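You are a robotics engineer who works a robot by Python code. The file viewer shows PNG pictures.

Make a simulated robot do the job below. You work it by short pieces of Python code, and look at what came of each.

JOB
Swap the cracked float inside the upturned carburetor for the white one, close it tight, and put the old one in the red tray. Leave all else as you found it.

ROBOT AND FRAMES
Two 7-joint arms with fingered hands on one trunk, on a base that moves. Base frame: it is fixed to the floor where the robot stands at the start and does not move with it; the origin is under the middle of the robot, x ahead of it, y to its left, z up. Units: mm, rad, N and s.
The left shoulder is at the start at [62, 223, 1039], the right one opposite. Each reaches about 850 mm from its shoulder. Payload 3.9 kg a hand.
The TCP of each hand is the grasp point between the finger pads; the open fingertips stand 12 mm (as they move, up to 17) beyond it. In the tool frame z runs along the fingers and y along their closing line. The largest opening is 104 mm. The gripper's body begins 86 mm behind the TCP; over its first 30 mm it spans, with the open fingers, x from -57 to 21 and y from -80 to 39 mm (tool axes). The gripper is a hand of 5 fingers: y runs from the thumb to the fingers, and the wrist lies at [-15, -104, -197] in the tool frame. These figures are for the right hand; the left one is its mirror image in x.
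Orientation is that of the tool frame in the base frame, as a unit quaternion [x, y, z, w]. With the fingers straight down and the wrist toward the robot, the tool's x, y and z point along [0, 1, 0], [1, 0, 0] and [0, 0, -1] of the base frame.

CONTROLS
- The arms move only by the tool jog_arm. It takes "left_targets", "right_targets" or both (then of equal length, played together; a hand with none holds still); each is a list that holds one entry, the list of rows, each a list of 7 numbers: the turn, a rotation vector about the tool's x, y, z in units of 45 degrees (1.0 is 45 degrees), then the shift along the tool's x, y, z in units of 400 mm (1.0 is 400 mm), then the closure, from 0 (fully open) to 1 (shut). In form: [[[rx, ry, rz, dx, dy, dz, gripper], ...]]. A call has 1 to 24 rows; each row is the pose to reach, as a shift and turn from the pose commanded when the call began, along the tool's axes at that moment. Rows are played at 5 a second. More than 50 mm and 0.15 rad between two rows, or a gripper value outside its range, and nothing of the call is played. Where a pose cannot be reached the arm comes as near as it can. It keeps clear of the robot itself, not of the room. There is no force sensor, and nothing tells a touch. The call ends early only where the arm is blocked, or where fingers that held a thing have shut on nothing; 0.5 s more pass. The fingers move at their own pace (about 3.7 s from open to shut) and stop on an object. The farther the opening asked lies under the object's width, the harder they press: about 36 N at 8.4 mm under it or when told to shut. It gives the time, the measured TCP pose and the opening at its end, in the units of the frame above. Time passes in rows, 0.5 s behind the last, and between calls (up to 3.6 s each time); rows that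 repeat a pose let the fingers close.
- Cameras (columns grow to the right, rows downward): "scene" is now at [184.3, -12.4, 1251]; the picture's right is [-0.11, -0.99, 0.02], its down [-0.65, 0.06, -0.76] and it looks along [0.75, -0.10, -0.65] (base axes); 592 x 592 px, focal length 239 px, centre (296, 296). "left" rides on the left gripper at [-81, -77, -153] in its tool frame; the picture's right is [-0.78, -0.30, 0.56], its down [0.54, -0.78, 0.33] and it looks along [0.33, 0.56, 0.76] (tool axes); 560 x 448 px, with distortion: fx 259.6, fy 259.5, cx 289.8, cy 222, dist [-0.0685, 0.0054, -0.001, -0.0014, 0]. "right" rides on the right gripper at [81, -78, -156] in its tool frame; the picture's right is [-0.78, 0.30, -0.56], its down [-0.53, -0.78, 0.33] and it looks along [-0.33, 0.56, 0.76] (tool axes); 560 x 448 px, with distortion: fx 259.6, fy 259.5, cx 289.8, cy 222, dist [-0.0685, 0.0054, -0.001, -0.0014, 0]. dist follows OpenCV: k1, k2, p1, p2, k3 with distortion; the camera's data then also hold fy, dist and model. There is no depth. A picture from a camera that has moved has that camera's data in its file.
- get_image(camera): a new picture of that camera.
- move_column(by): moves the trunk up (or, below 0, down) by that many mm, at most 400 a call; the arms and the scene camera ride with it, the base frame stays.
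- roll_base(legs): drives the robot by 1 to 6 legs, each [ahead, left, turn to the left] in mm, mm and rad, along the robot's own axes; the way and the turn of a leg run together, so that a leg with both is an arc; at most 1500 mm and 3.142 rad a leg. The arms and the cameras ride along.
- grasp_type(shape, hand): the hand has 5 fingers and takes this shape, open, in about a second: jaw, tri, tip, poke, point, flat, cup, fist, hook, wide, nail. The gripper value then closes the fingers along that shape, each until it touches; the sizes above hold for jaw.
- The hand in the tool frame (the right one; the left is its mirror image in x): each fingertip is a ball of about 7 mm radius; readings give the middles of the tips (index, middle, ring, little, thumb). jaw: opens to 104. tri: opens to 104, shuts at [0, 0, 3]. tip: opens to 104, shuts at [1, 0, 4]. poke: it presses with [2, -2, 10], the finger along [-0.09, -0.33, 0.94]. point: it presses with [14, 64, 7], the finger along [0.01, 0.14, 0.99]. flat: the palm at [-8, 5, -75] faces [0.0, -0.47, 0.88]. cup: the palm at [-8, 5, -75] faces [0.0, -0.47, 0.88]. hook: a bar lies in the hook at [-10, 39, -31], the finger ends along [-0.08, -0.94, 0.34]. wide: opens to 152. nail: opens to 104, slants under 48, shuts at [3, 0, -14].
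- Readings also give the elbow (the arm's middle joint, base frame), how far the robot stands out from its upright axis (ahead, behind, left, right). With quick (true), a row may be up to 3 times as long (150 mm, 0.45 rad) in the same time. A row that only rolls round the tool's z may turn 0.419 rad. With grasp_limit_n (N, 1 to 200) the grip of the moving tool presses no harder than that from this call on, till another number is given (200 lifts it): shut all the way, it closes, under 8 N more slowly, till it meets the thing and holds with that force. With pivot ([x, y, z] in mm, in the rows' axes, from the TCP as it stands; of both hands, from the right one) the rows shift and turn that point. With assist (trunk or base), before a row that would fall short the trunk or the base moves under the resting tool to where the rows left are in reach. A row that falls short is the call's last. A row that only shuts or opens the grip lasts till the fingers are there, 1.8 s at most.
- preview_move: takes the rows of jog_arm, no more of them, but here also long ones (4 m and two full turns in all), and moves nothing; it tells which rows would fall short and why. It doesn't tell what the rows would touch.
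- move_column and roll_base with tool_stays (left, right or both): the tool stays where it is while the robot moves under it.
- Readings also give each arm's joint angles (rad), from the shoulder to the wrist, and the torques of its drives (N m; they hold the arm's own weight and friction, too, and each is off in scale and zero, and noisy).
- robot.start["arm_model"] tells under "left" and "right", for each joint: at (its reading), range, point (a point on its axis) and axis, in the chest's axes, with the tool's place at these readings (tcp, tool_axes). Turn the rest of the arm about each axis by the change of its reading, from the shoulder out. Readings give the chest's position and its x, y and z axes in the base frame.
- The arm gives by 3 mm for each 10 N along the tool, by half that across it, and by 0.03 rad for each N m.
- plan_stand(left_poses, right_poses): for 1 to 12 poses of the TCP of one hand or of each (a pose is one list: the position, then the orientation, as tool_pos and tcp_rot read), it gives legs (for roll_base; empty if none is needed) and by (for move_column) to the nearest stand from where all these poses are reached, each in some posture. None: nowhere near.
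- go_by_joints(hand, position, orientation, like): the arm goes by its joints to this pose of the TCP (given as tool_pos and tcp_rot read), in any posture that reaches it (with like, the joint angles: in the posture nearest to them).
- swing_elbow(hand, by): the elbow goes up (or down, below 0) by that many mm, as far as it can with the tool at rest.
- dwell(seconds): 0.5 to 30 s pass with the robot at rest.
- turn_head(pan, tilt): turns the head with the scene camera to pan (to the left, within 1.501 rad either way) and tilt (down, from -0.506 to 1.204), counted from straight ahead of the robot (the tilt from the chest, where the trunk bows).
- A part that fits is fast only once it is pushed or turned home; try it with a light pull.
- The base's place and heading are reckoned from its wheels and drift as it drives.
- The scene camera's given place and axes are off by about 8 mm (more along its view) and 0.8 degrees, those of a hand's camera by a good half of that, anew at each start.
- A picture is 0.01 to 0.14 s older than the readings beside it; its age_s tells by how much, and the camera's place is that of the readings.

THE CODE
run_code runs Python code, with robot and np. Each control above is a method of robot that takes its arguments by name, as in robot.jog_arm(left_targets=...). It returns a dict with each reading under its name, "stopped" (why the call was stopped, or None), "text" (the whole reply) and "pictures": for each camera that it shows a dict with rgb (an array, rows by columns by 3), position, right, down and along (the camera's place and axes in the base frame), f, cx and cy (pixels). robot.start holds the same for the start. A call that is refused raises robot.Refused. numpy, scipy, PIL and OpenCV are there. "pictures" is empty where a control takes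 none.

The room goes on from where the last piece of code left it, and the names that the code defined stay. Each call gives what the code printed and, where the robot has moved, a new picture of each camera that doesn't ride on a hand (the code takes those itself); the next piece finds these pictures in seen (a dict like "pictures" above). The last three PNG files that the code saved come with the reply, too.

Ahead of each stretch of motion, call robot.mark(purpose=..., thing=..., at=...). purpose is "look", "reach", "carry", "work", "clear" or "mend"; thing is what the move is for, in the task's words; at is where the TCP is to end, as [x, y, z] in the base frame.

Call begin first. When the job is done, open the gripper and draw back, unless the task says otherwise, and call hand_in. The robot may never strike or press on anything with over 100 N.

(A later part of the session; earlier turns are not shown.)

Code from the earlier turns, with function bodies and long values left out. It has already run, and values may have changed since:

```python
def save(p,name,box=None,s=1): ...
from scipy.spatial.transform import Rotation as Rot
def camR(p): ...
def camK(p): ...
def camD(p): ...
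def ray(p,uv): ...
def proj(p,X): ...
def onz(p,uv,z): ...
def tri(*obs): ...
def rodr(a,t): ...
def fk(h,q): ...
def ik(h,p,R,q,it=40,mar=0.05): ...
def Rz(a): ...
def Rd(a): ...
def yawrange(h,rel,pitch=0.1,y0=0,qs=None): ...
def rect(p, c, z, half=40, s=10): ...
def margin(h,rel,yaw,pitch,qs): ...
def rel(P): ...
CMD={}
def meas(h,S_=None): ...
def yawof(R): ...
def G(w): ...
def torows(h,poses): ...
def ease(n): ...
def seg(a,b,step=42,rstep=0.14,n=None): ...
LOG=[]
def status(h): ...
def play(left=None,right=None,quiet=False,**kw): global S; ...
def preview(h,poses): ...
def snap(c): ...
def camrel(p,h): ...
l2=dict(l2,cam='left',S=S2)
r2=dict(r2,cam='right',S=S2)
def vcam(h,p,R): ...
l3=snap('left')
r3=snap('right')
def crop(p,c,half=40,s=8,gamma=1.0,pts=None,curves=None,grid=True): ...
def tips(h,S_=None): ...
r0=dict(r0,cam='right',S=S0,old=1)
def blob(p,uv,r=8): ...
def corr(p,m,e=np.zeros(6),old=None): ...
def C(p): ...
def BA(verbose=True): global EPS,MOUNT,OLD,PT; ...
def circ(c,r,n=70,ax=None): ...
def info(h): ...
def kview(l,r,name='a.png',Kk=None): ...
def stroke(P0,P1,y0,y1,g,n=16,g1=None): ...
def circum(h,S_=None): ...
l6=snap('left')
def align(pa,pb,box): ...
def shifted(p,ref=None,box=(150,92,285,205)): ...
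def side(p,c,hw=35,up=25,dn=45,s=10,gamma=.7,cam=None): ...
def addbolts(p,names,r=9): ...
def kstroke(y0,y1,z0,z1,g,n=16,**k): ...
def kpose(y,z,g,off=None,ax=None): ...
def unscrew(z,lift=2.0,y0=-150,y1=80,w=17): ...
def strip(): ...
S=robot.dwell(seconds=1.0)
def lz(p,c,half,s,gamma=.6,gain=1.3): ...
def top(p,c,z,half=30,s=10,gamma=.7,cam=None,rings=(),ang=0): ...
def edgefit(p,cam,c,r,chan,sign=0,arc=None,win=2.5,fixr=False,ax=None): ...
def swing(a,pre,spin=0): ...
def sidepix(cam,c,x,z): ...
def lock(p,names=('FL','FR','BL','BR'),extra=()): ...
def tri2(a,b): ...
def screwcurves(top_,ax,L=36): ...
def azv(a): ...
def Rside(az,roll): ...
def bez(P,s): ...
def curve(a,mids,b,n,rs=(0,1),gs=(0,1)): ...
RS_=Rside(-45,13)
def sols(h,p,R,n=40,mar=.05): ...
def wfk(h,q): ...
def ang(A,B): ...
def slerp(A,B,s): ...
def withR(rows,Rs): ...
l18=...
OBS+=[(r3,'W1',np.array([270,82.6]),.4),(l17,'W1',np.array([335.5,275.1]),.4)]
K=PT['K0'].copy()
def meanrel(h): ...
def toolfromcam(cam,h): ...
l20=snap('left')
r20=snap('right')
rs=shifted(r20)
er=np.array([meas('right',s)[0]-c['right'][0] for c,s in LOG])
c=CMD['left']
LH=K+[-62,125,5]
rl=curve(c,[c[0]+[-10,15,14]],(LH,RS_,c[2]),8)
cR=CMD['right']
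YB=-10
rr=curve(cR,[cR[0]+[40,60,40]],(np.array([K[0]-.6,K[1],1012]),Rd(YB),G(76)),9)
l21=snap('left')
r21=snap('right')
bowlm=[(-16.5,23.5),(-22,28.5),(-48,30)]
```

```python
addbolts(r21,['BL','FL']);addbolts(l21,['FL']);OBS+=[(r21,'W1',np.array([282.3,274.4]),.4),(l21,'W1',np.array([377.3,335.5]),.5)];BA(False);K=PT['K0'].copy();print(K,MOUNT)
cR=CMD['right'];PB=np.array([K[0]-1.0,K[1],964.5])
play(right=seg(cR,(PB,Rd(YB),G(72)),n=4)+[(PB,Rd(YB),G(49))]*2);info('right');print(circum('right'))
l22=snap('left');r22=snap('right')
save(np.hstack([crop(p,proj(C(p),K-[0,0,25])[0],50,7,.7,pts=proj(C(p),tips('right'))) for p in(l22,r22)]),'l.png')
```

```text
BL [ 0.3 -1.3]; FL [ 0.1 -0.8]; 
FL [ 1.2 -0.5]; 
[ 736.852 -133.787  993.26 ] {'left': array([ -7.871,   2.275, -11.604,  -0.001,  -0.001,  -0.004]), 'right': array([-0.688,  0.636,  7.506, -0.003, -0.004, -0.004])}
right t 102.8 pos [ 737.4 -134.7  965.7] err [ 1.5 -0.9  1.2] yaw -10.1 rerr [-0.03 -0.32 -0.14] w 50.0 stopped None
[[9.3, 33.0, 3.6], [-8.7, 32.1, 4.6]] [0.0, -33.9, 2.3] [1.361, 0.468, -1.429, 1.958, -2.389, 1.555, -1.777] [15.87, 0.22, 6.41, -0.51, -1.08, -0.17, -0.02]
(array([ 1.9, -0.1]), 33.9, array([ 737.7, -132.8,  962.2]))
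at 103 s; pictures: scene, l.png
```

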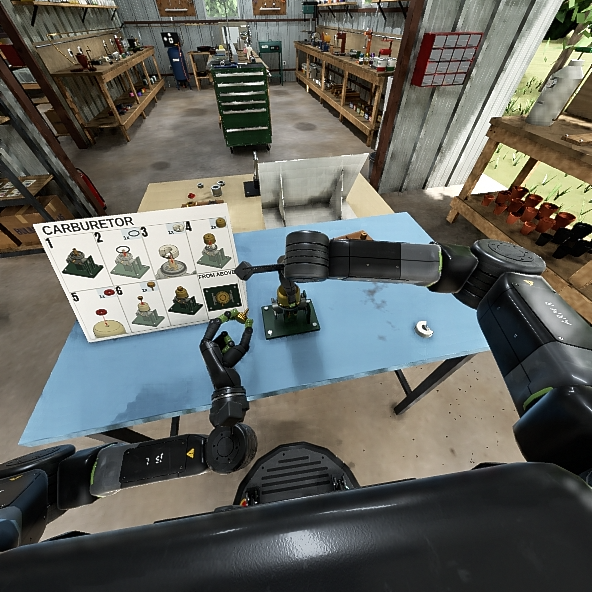

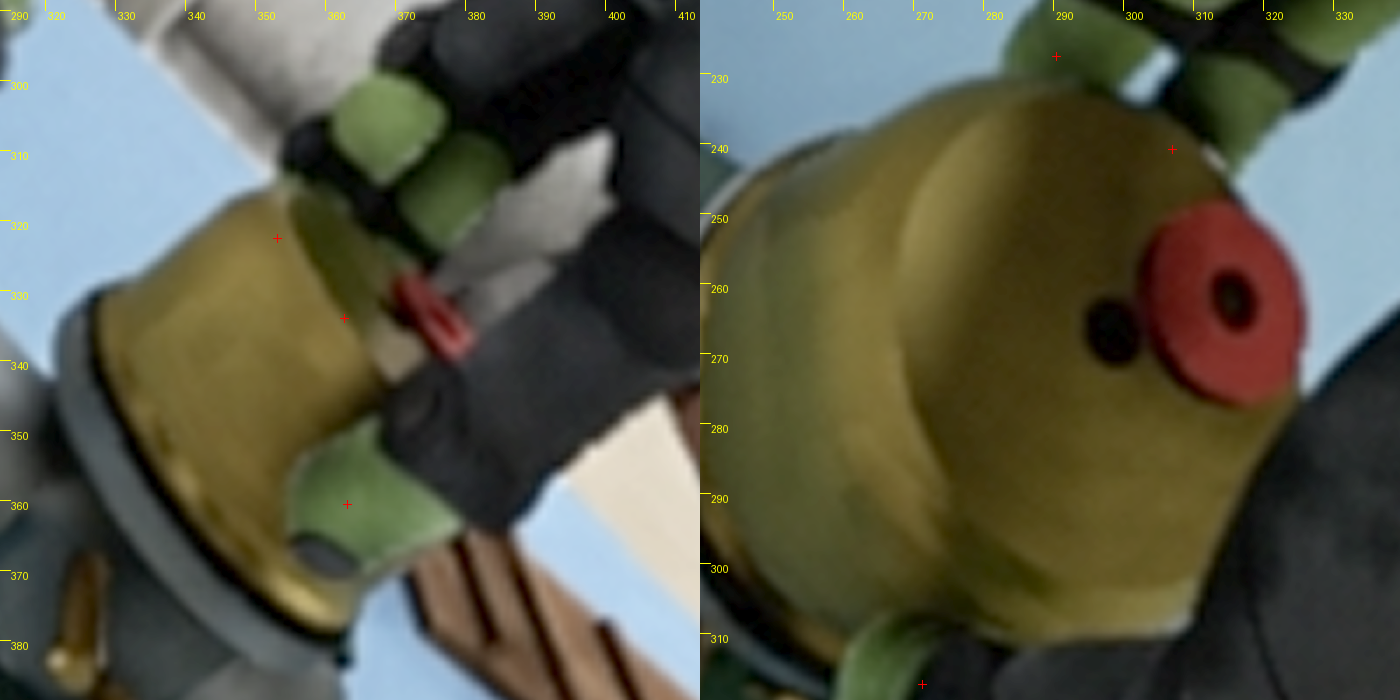

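```python
robot.mark(purpose='carry',thing='float bowl with its washer (set it aside on the bench)',at=[715,-300,874])
gB=G(45.5)
play(right=[(PB+[0,0,z],Rd(YB),gB) for z in(0,1,3,6,10)]);info('right');print(circum('right'))
l23=snap('left');r23=snap('right')
save(np.hstack([side(l22,K-[0,0,30],hw=40,up=40,dn=40,s=7),side(l23,K-[0,0,30],hw=40,up=40,dn=40,s=7),crop(r23,(290,268),56,5,.7)]),'l.png')
```

```text
right t 104.5 pos [ 736.2 -135.5  973.9] err [ 0.3 -1.7 -0.6] yaw -10.1 rerr [-0.03 -0.32 -0.14] w 49.3 stopped None
[[9.2, 31.7, 4.2], [-8.7, 32.1, 4.6]] [0.0, -33.9, 2.3] [1.375, 0.469, -1.419, 1.969, -2.372, 1.569, -1.777] [16.49, 0.21, 6.58, -0.22, -0.75, -0.21, -0.09]
(array([-0.5, -0.4]), 33.5, array([ 735.8, -135.9,  970.2]))
at 105 s; pictures: scene, l.png
```

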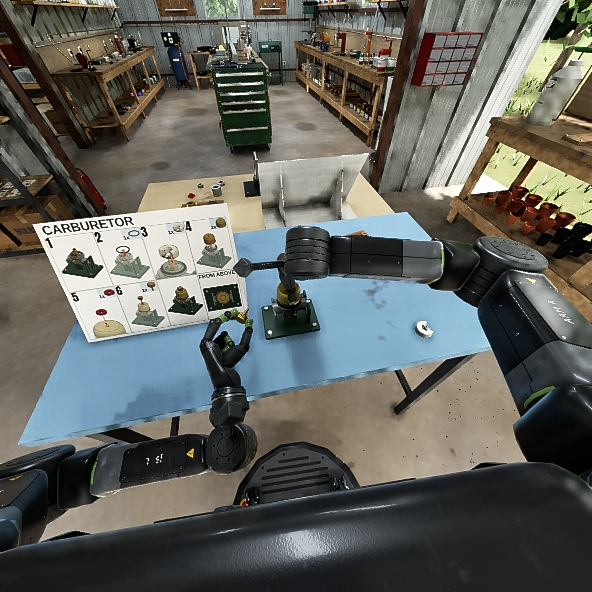

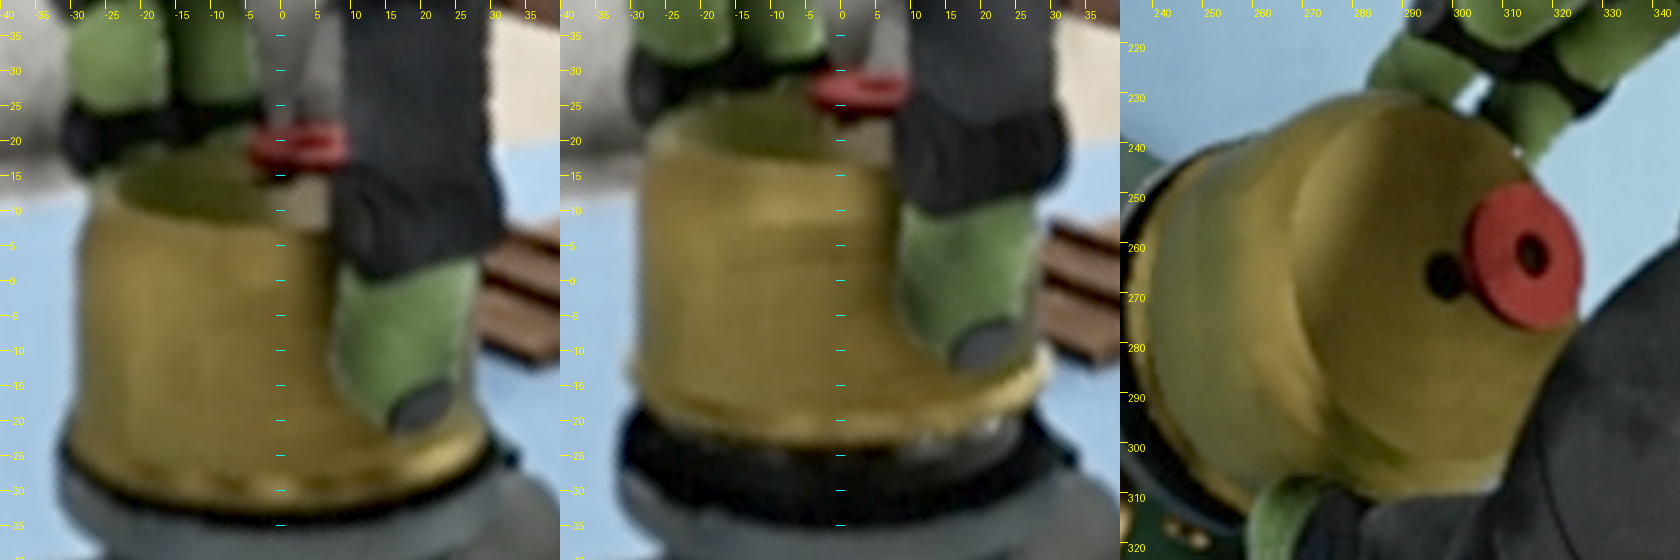

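```python
cR=CMD['right'];BT=np.array([712,-300,880.])
up=(PB+[0,0,50],Rd(YB),gB)
rows=[(PB+[0,0,z],Rd(YB),gB) for z in(15,24,36,50)]+curve(up,[up[0]+[0,-15,25],[716,-290,1040],BT+[0,0,90]],(BT+[0,0,8],Rd(YB),gB),12)+[(BT,Rd(YB),gB)]
play(right=rows);info('right')
l24=snap('left');r24=snap('right')
save(np.hstack([l24['rgb'],r24['rgb']]),'a.png',s=1.5)
save(np.hstack([crop(l21,(345,350),40,9,.7,curves=[proj(C(l21),circ(K+[0,0,dz],r,60)) for dz,r in[(-49,30.3),(-52,30.3)]]),side(l24,K-[0,0,30],hw=40,up=40,dn=40,s=9)]),'l.png')
```

```text
right t 109.0 pos [ 711.2 -298.6  880.4] err [-0.8  1.4  0.4] yaw -10.1 rerr [-0.03 -0.32 -0.14] w 48.5 stopped None
[[9.2, 31.7, 4.2], [-8.7, 32.1, 4.6]] [1.2, -33.8, 3.5] [1.15, 0.922, -1.426, 1.977, -2.482, 1.154, -2.007] [14.23, 2.51, 6.47, 0.65, -0.75, -0.14, -0.06]
at 109 s; pictures: scene, a.png, l.png
```

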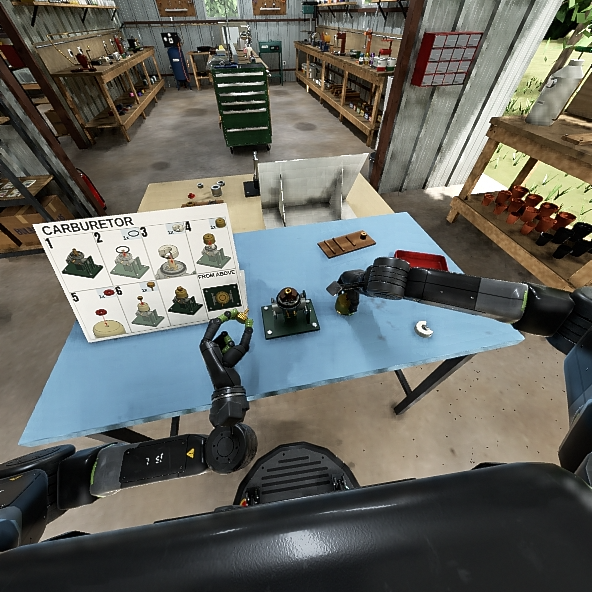

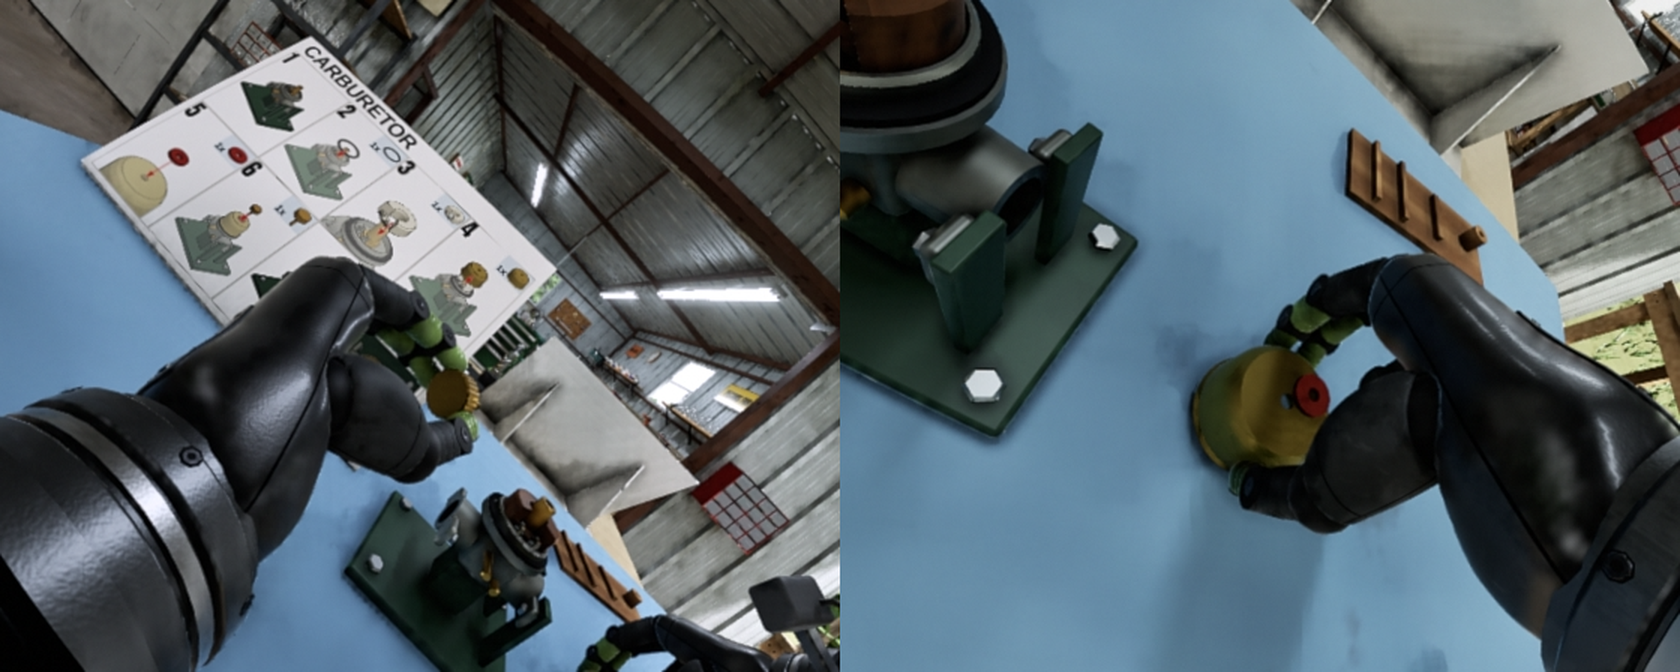

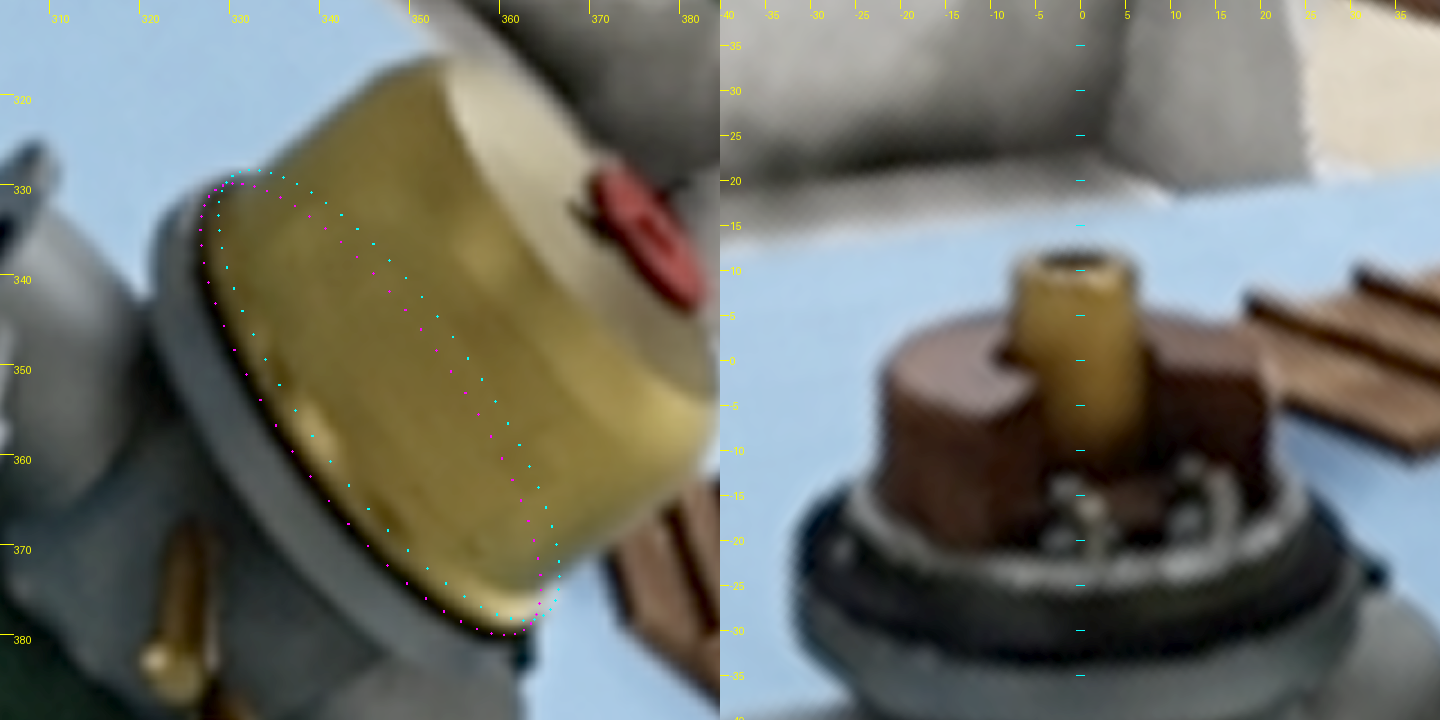

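```python
print('signcorner',tri((C(l2),(375,251.3)),(C(r2),(67.5,45.5)),(C(l21),(371.5,181))))
cR=CMD['right'];YF=-99.7;BD=np.array([712,-300,872.6])
down=[(BT-[0,0,4],Rd(YB),gB),(BD+[0,0,1],Rd(YB),gB),(BD,Rd(YB),gB)]
op=(BD,Rd(YB),G(70));lift=(BD+[0,0,30],Rd(YB),G(70))
HF=np.array([K[0],K[1],998.])
go=[(BD+[0,0,12],Rd(YB),G(70)),lift]+curve(lift,[BD+[0,0,140],HF+[-5,-40,30]],(HF,Rd(YF),G(58)),13,gs=(.3,1))
r=preview('right',down+[op]+go+[(np.array([K[0],K[1],958.]),Rd(YF),.5)])
if 'every row' in r['text']:
    play(right=down);info('right')
    robot.mark(purpose='clear',thing='float bowl',at=[712,-300,903])
    play(right=[op]*2);r25=snap('right')
    robot.mark(purpose='reach',thing='cracked float',at=[737,-134,960])
    play(right=go);info('right');print(S['right_elbow'])
    l26=snap('left');r26=snap('right')
    save(np.hstack([l26['rgb'],r26['rgb']]),'a.png',s=1.5)
    save(np.hstack([crop(r24,(290,268),56,6,.7),crop(r25,(290,268),56,6,.7)]),'r.png')
    save(np.hstack([top(r26,K,961.5,36,10,.55,rings=[(0,0,21.5)]),side(l26,K-[0,0,30],hw=36,up=36,dn=36,s=10,gamma=.55)]),'l.png')
```

```text
signcorner (array([ 938.4,  -53.7, 1113. ]), [1.5, 0.6, 1.6])
every row is in reach
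right fingertips at the last pose, as now bent (base frame): [[740.0, -166.0, 954.0], [722.0, -163.0, 954.0], [712.0, -125.0, 1022.0], [700.0, -122.0, 1028.0], [743.0, -100.0, 955.0]]
right t 110.0 pos [ 711.9 -299.9  872.5] err [-0.1  0.1 -0.1] yaw -10.1 rerr [-0.03 -0.32 -0.14] w 48.5 stopped None
[[9.2, 31.7, 4.2], [-8.7, 32.1, 4.6]] [1.2, -33.8, 3.5] [1.138, 0.918, -1.431, 1.967, -2.498, 1.14, -2.004] [13.25, 3.36, 6.94, 0.36, -0.66, -0.28, -0.13]
right t 111.7 pos [ 711.9 -300.3  872.4] err [-0.1 -0.3 -0.2] yaw -10.1 rerr [-0.03 -0.32 -0.14] w 72.9 stopped None
right t 115.9 pos [ 736.  -134.6  996.9] err [-0.9 -0.8 -1.1] yaw -99.8 rerr [ 0.    0.   -0.06] w 58.2 stopped None
[[9.3, 35.6, 4.5], [-9.0, 36.8, 4.0]] [-0.8, -37.5, 3.3] [1.728, 0.031, -1.777, 1.36, -1.623, 2.011, -0.379] [17.53, 1.26, 5.3, -1.88, -0.34, 0.75, -0.02]
[572.2, -277.5, 1242.0]
at 116 s; pictures: scene, a.png, r.png, l.png
```

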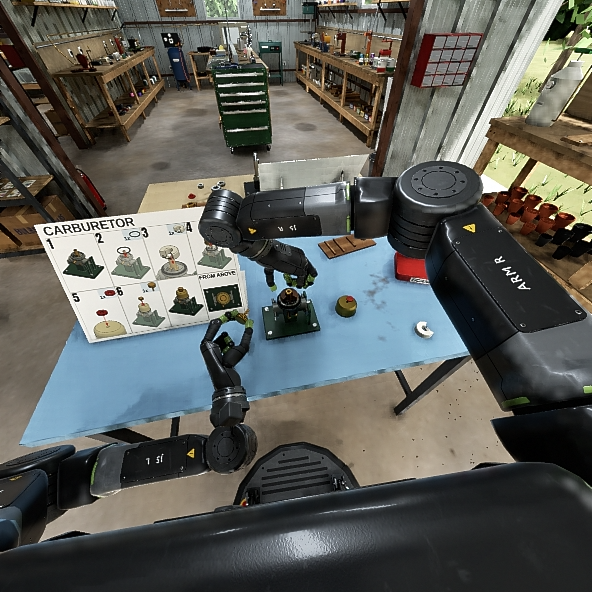

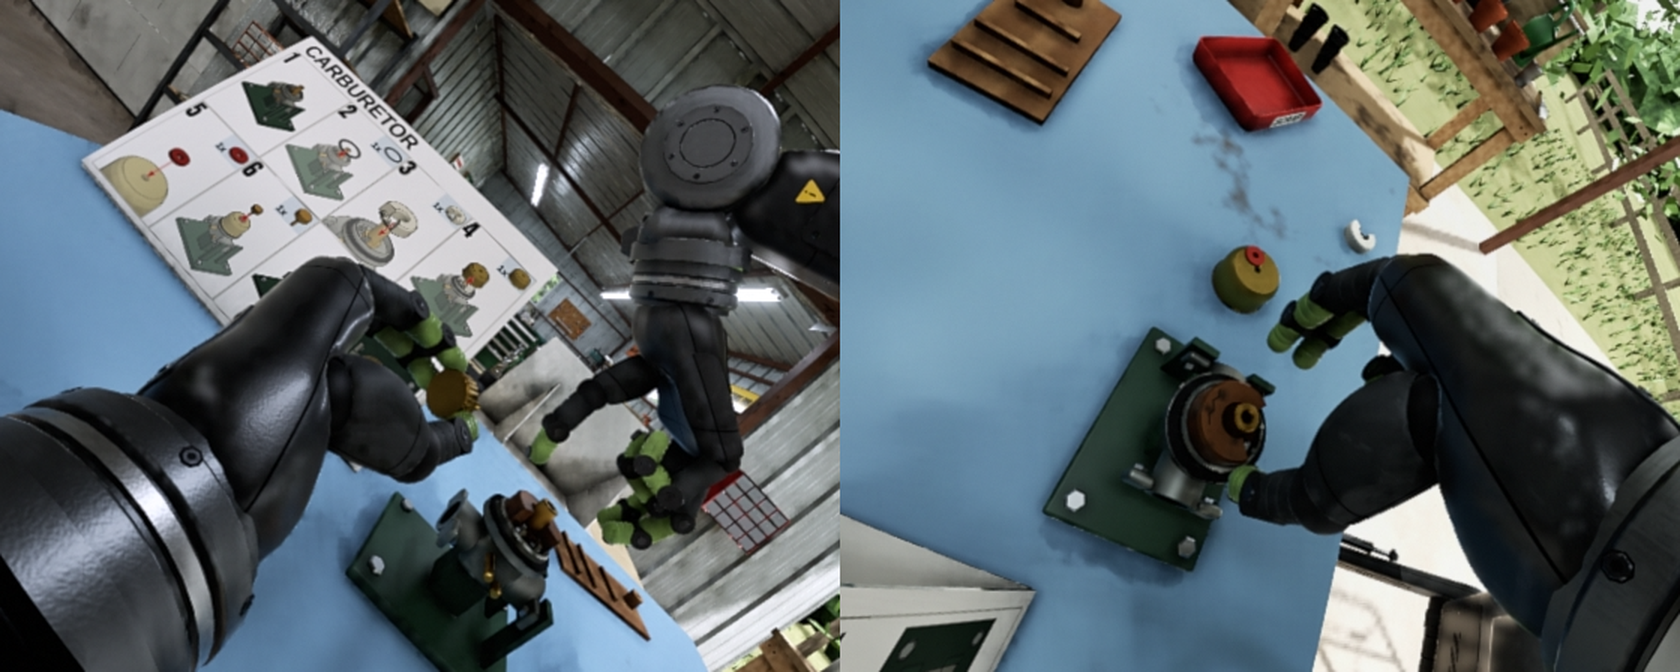

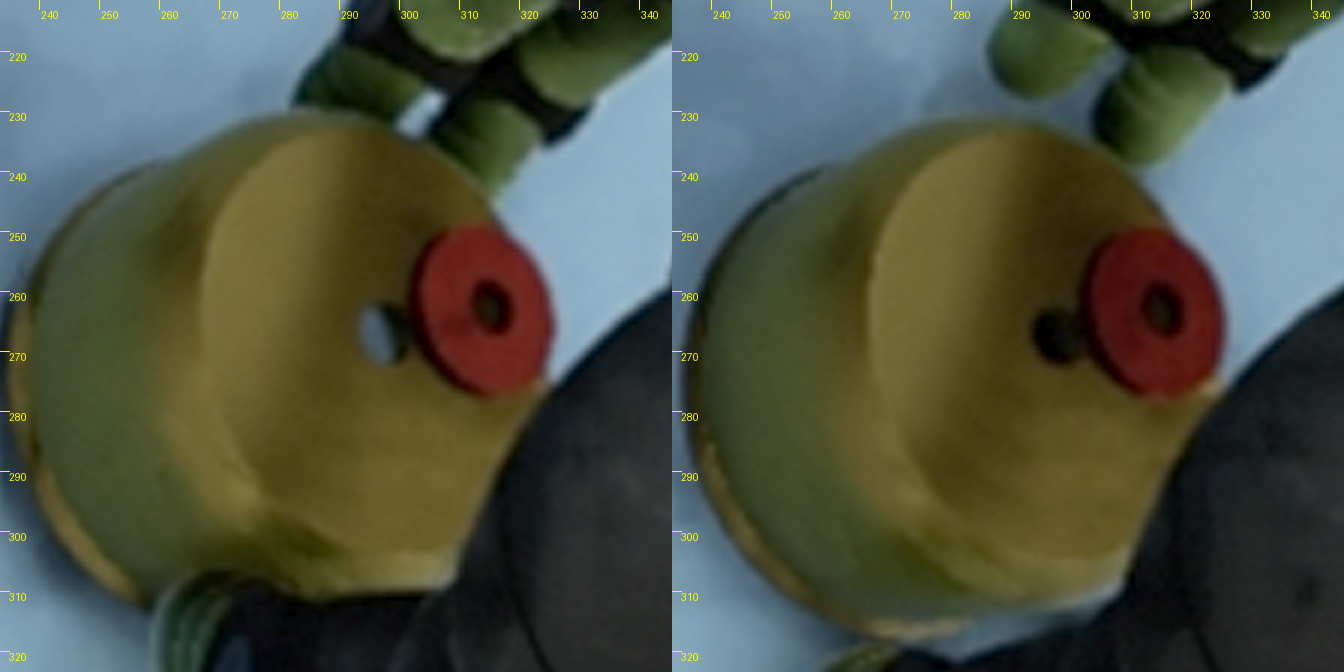

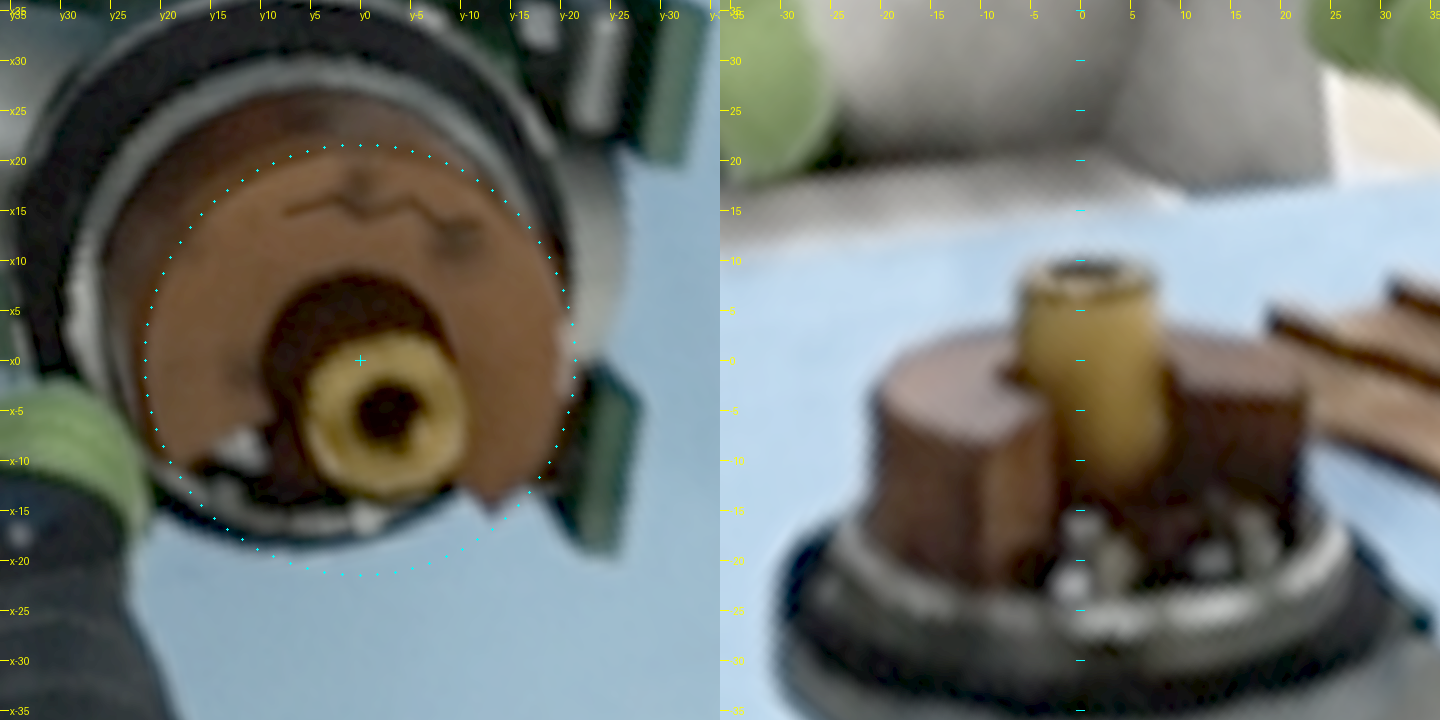

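```python
def avgcam(ps):
    u={tuple(p['position']):camR(p) for p in ps};R=Rot.from_matrix(list(u.values())).mean().as_matrix();print(len(u),np.std(list(u),0))
    return dict(position=np.mean(list(u),0),right=R[:,0],down=R[:,1],along=R[:,2])
l21.update(avgcam([l21,l22,l23,l24,l26]))
LB=(228,345,320,445)
def LS(p):return shifted(p,l21,LB)
print([align(l21,p,LB)[0] for p in(l22,l23,l24,l26)])
addbolts(r26,['BL','FL','BR']);BA(False);K=PT['K0'].copy();print(K,MOUNT);cL=C(l21)
fm=[(961.5,21.3),(961.5,9.7),(974,7),(947.5,25.5),(941,31.5)]
save(np.hstack([crop(p,proj(cam,[K[0],K[1],955])[0],42,9,.55,curves=[proj(cam,circ([K[0],K[1],z],r,50)) for z,r in fm]) for p,cam in((LS(l26),cL),(r26,C(r26)))]),'l.png')
save(np.hstack([lz(l21,(262,148),25,14,1,1),lz(l18,(213,100),25,14,1,1)]),'a.png')
save(np.hstack([lz(r3,(278,424),24,14,1,1),lz(r2,(215,358),16,21,1,1)]),'r.png')
```

```text
5 [0.388 0.343 0.665]
[array([ 0.122, -0.145]), array([ 0.058, -0.061]), array([-0.367, -0.673]), array([0.326, 0.371])]
BL [0.6 0.5]; FL [ 0. -0.]; BR [0.3 0.8]; 
[ 736.828 -133.708  993.406] {'left': array([ -7.947,   2.215, -11.47 ,  -0.001,  -0.001,  -0.004]), 'right': array([-0.711,  0.371,  7.226, -0.003, -0.004, -0.004])}
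at 116 s; pictures: l.png, a.png, r.png
```

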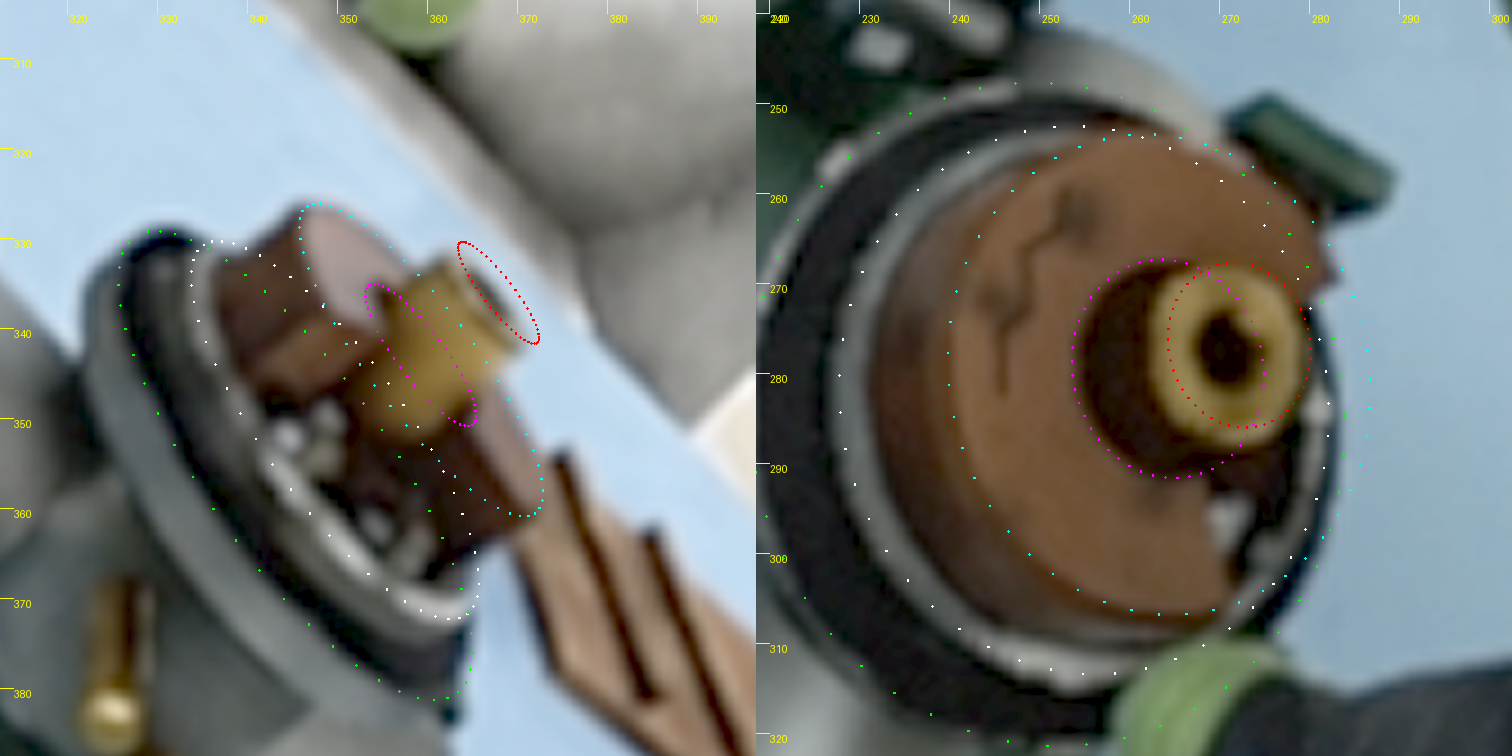

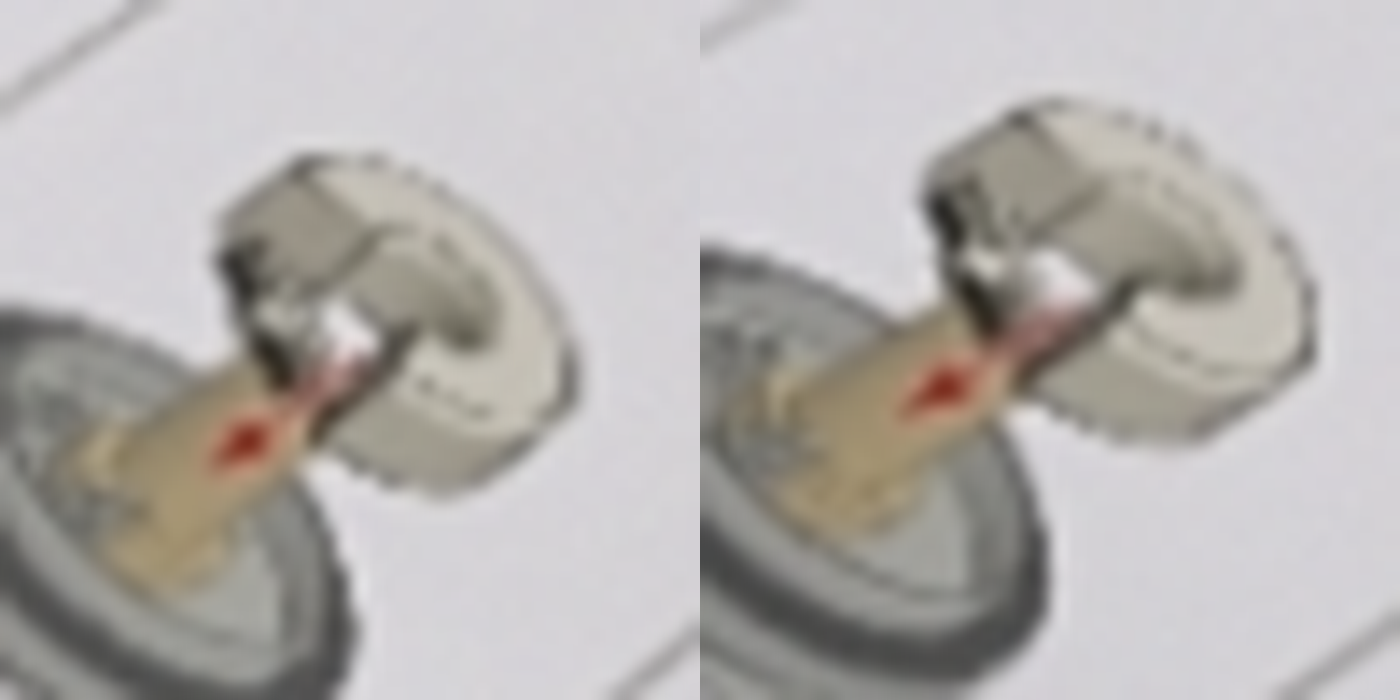

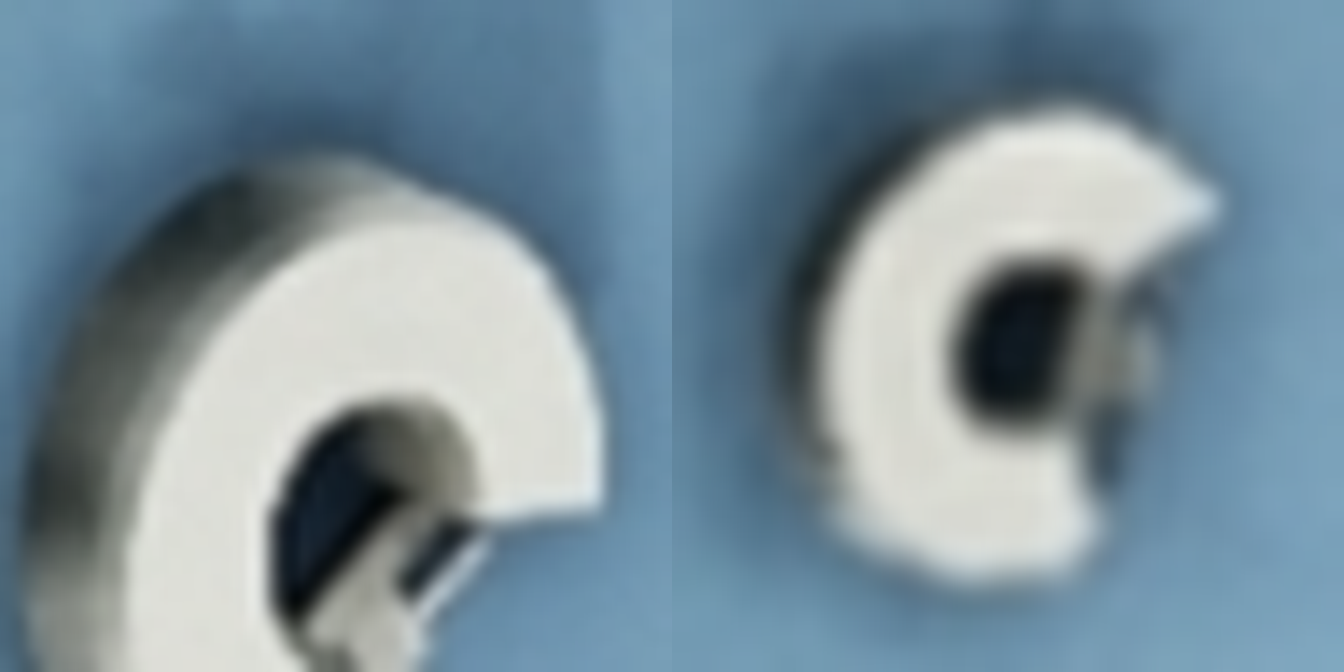

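```python
tv,_=toolfromcam(C(r26),'right');e=(tv+meas('right')[0])/2-CMD['right'][0];print(tv,e)
PF=np.array([K[0]-0.3,K[1]+0.1,959.7])-e*0.8;print(PF)
gF=G(32)
play(right=seg(CMD['right'],(PF,Rd(YF),G(54)),n=4)+[(PF,Rd(YF),gF)]*2);info('right');print(circum('right'))
l27=snap('left');r27=snap('right')
KF=np.array([K[0],K[1],961.3])
def fview(l,r,name='l.png',z=961.3):save(np.hstack([crop(r,(285,266),40,9,.55),side(LS(l),KF,hw=36,up=40,dn=32,s=10,gamma=.55,cam=cL)]),name)
fview(l27,r27)
```

```text
[ 735.676 -134.773  996.599] [-1.015 -0.899 -1.251]
[ 737.339 -132.888  960.701]
right t 118.5 pos [ 738.5 -132.6  960.1] err [ 1.2  0.3 -0.6] yaw -99.8 rerr [ 0.    0.   -0.06] w 33.5 stopped None
[[8.8, 27.2, 4.8], [-9.1, 26.7, 4.2]] [-1.1, -25.3, 2.2] [1.772, -0.017, -1.958, 1.34, -1.525, 1.847, -0.365] [17.81, 1.68, 4.65, -2.81, -0.43, 0.8, -0.08]
(array([0.6, 1.6]), 26.9, array([ 738.8, -134.2,  956.4]))
at 119 s; pictures: scene, l.png
```

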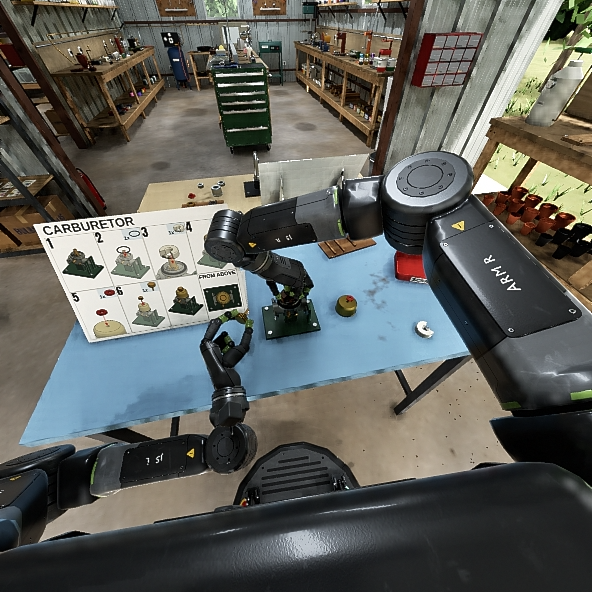

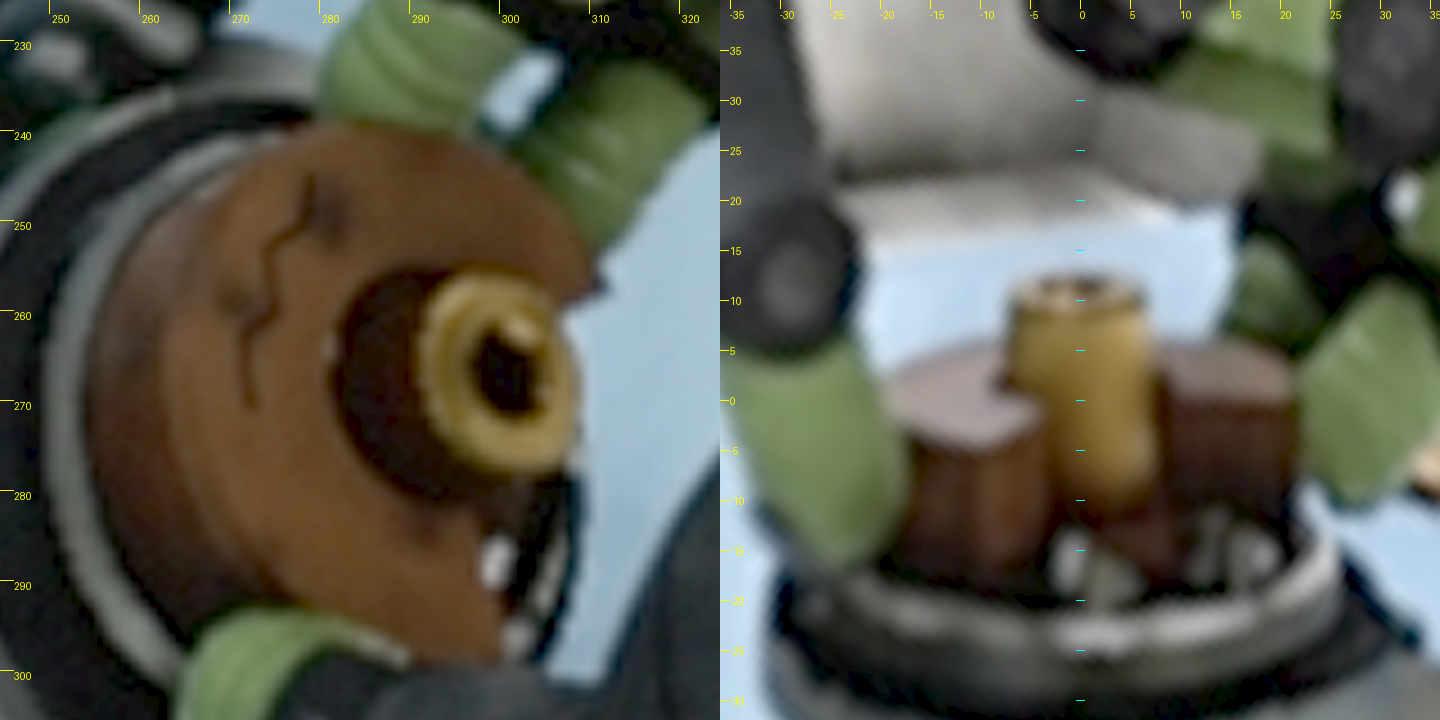

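```python
for n,a,b in[('a',(279,250),(237.5,26)),('d',(250.5,279),(271,86)),('c',(288.5,320),(320,70))]:print(n,tri((C(r2),a),(C(r26),b)))
print([onz(C(r2),uv,880).round() for uv in[(279,249),(250,279),(288.5,321),(315,289)]])
robot.mark(purpose='carry',thing='cracked float (to the red tray)',at=[758,-595,868])
P2=PF+[-0.8,0,0]
play(right=[(P2+[0,0,z],Rd(YF),gF) for z in(1.5,4,8,13)]);info('right');print(circum('right'))
l28=snap('left');r28=snap('right');fview(l28,r28)
save(np.hstack([top(r2,(758,-595),880,110,3),top(r26,(758,-595),880,110,3)]),'a.png')
```

```text
a (array([ 852.1, -574.1,  871.4]), [1.0, 1.0])
d (array([ 756.4, -511. ,  853.2]), [0.5, 0.5])
c (array([ 672.9, -626. ,  876.1]), [1.5, 1.5])
[array([ 850., -568.,  880.]), array([ 749., -498.,  880.]), array([ 669., -623.,  880.]), array([ 768., -702.,  880.])]
right t 119.9 pos [ 736.1 -133.   972.8] err [-0.4 -0.1 -0.9] yaw -99.8 rerr [-0.11  0.01 -0.06] w 34.7 stopped None
[[8.8, 26.2, 4.1], [-9.1, 26.7, 4.2]] [-0.1, -26.4, 3.0] [1.794, -0.012, -1.943, 1.353, -1.51, 1.866, -0.363] [17.76, 1.01, 4.87, -2.33, -0.14, 0.76, -0.15]
(array([-0.9,  0.8]), 27.2, array([ 735.1, -133.6,  969. ]))
at 120 s; pictures: scene, l.png, a.png
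```

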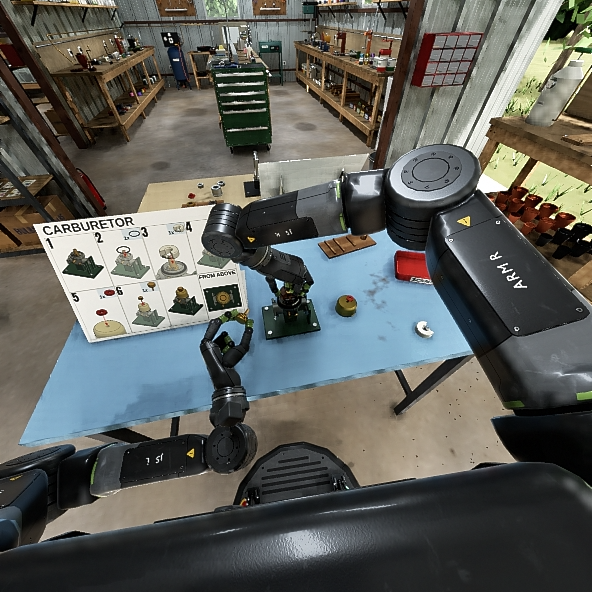

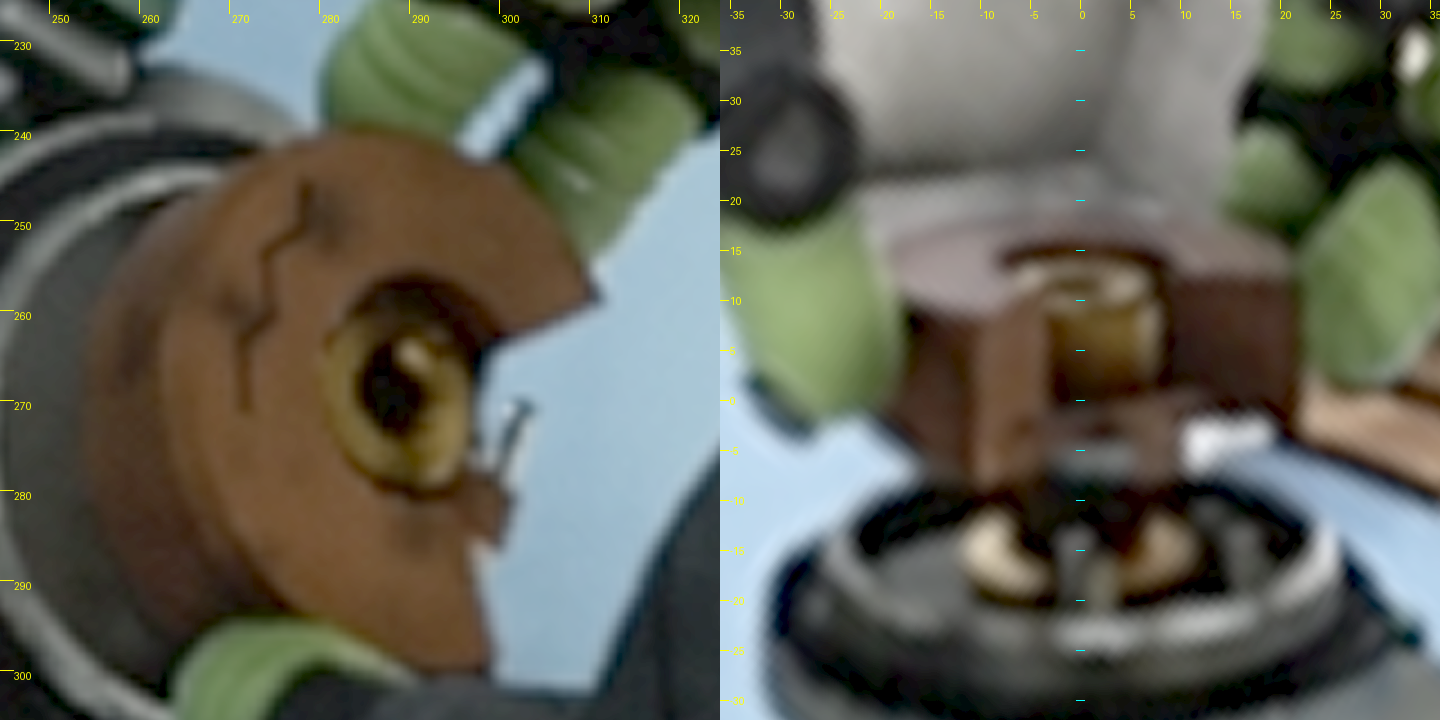

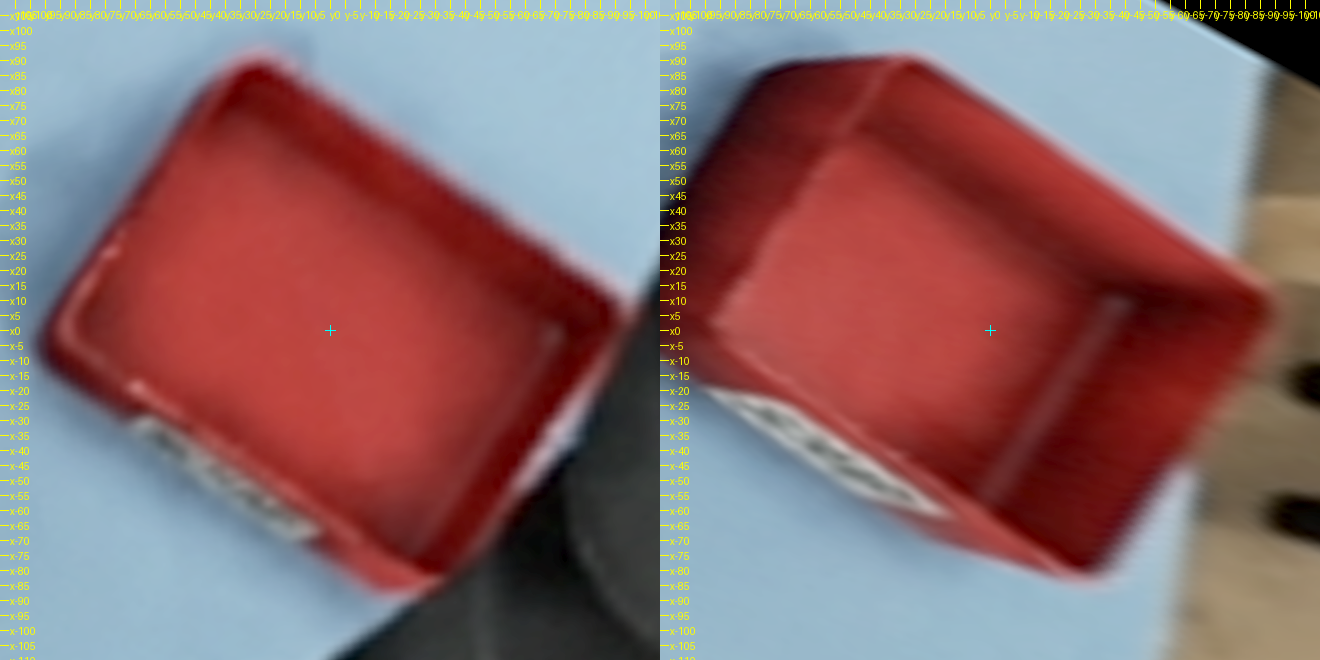

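```python
TR=np.array([761,-595,869.]);YT=-80
up=(P2+[0,0,38],Rd(YF),gF)
rows=[(P2+[0,0,z],Rd(YF),gF) for z in(19,27,38)]+curve(up,[up[0]+[0,-20,35],[755,-560,1040],TR+[0,0,110]],(TR+[0,0,10],Rd(YT),gF),14)+[(TR+[0,0,3],Rd(YT),gF),(TR,Rd(YT),gF)]
r=preview('right',rows)
if 'every row' in r['text']:
    play(right=rows);info('right')
    l29=snap('left');r29=snap('right');fview(l29,r29);save(r29,'a.png',s=2)
```

```text
every row is in reach
right fingertips at the last pose, as now bent (base frame): [[774.0, -619.0, 865.0], [757.0, -623.0, 865.0], [735.0, -595.0, 933.0], [723.0, -596.0, 938.0], [756.0, -569.0, 866.0]]
right t 124.9 pos [ 761.3 -594.4  867.7] err [ 0.3  0.6 -1.3] yaw -80.2 rerr [-0.08 -0.35 -0.24] w 36.4 stopped None
[[8.8, 26.2, 4.1], [-9.0, 25.4, 4.1]] [0.6, -25.6, 3.2] [1.634, 0.719, -2.176, 1.042, -1.96, 1.082, -1.405] [17.69, -0.88, 4.28, -3.1, -0.47, 0.12, -0.03]
at 125 s; pictures: scene, l.png, a.png
```

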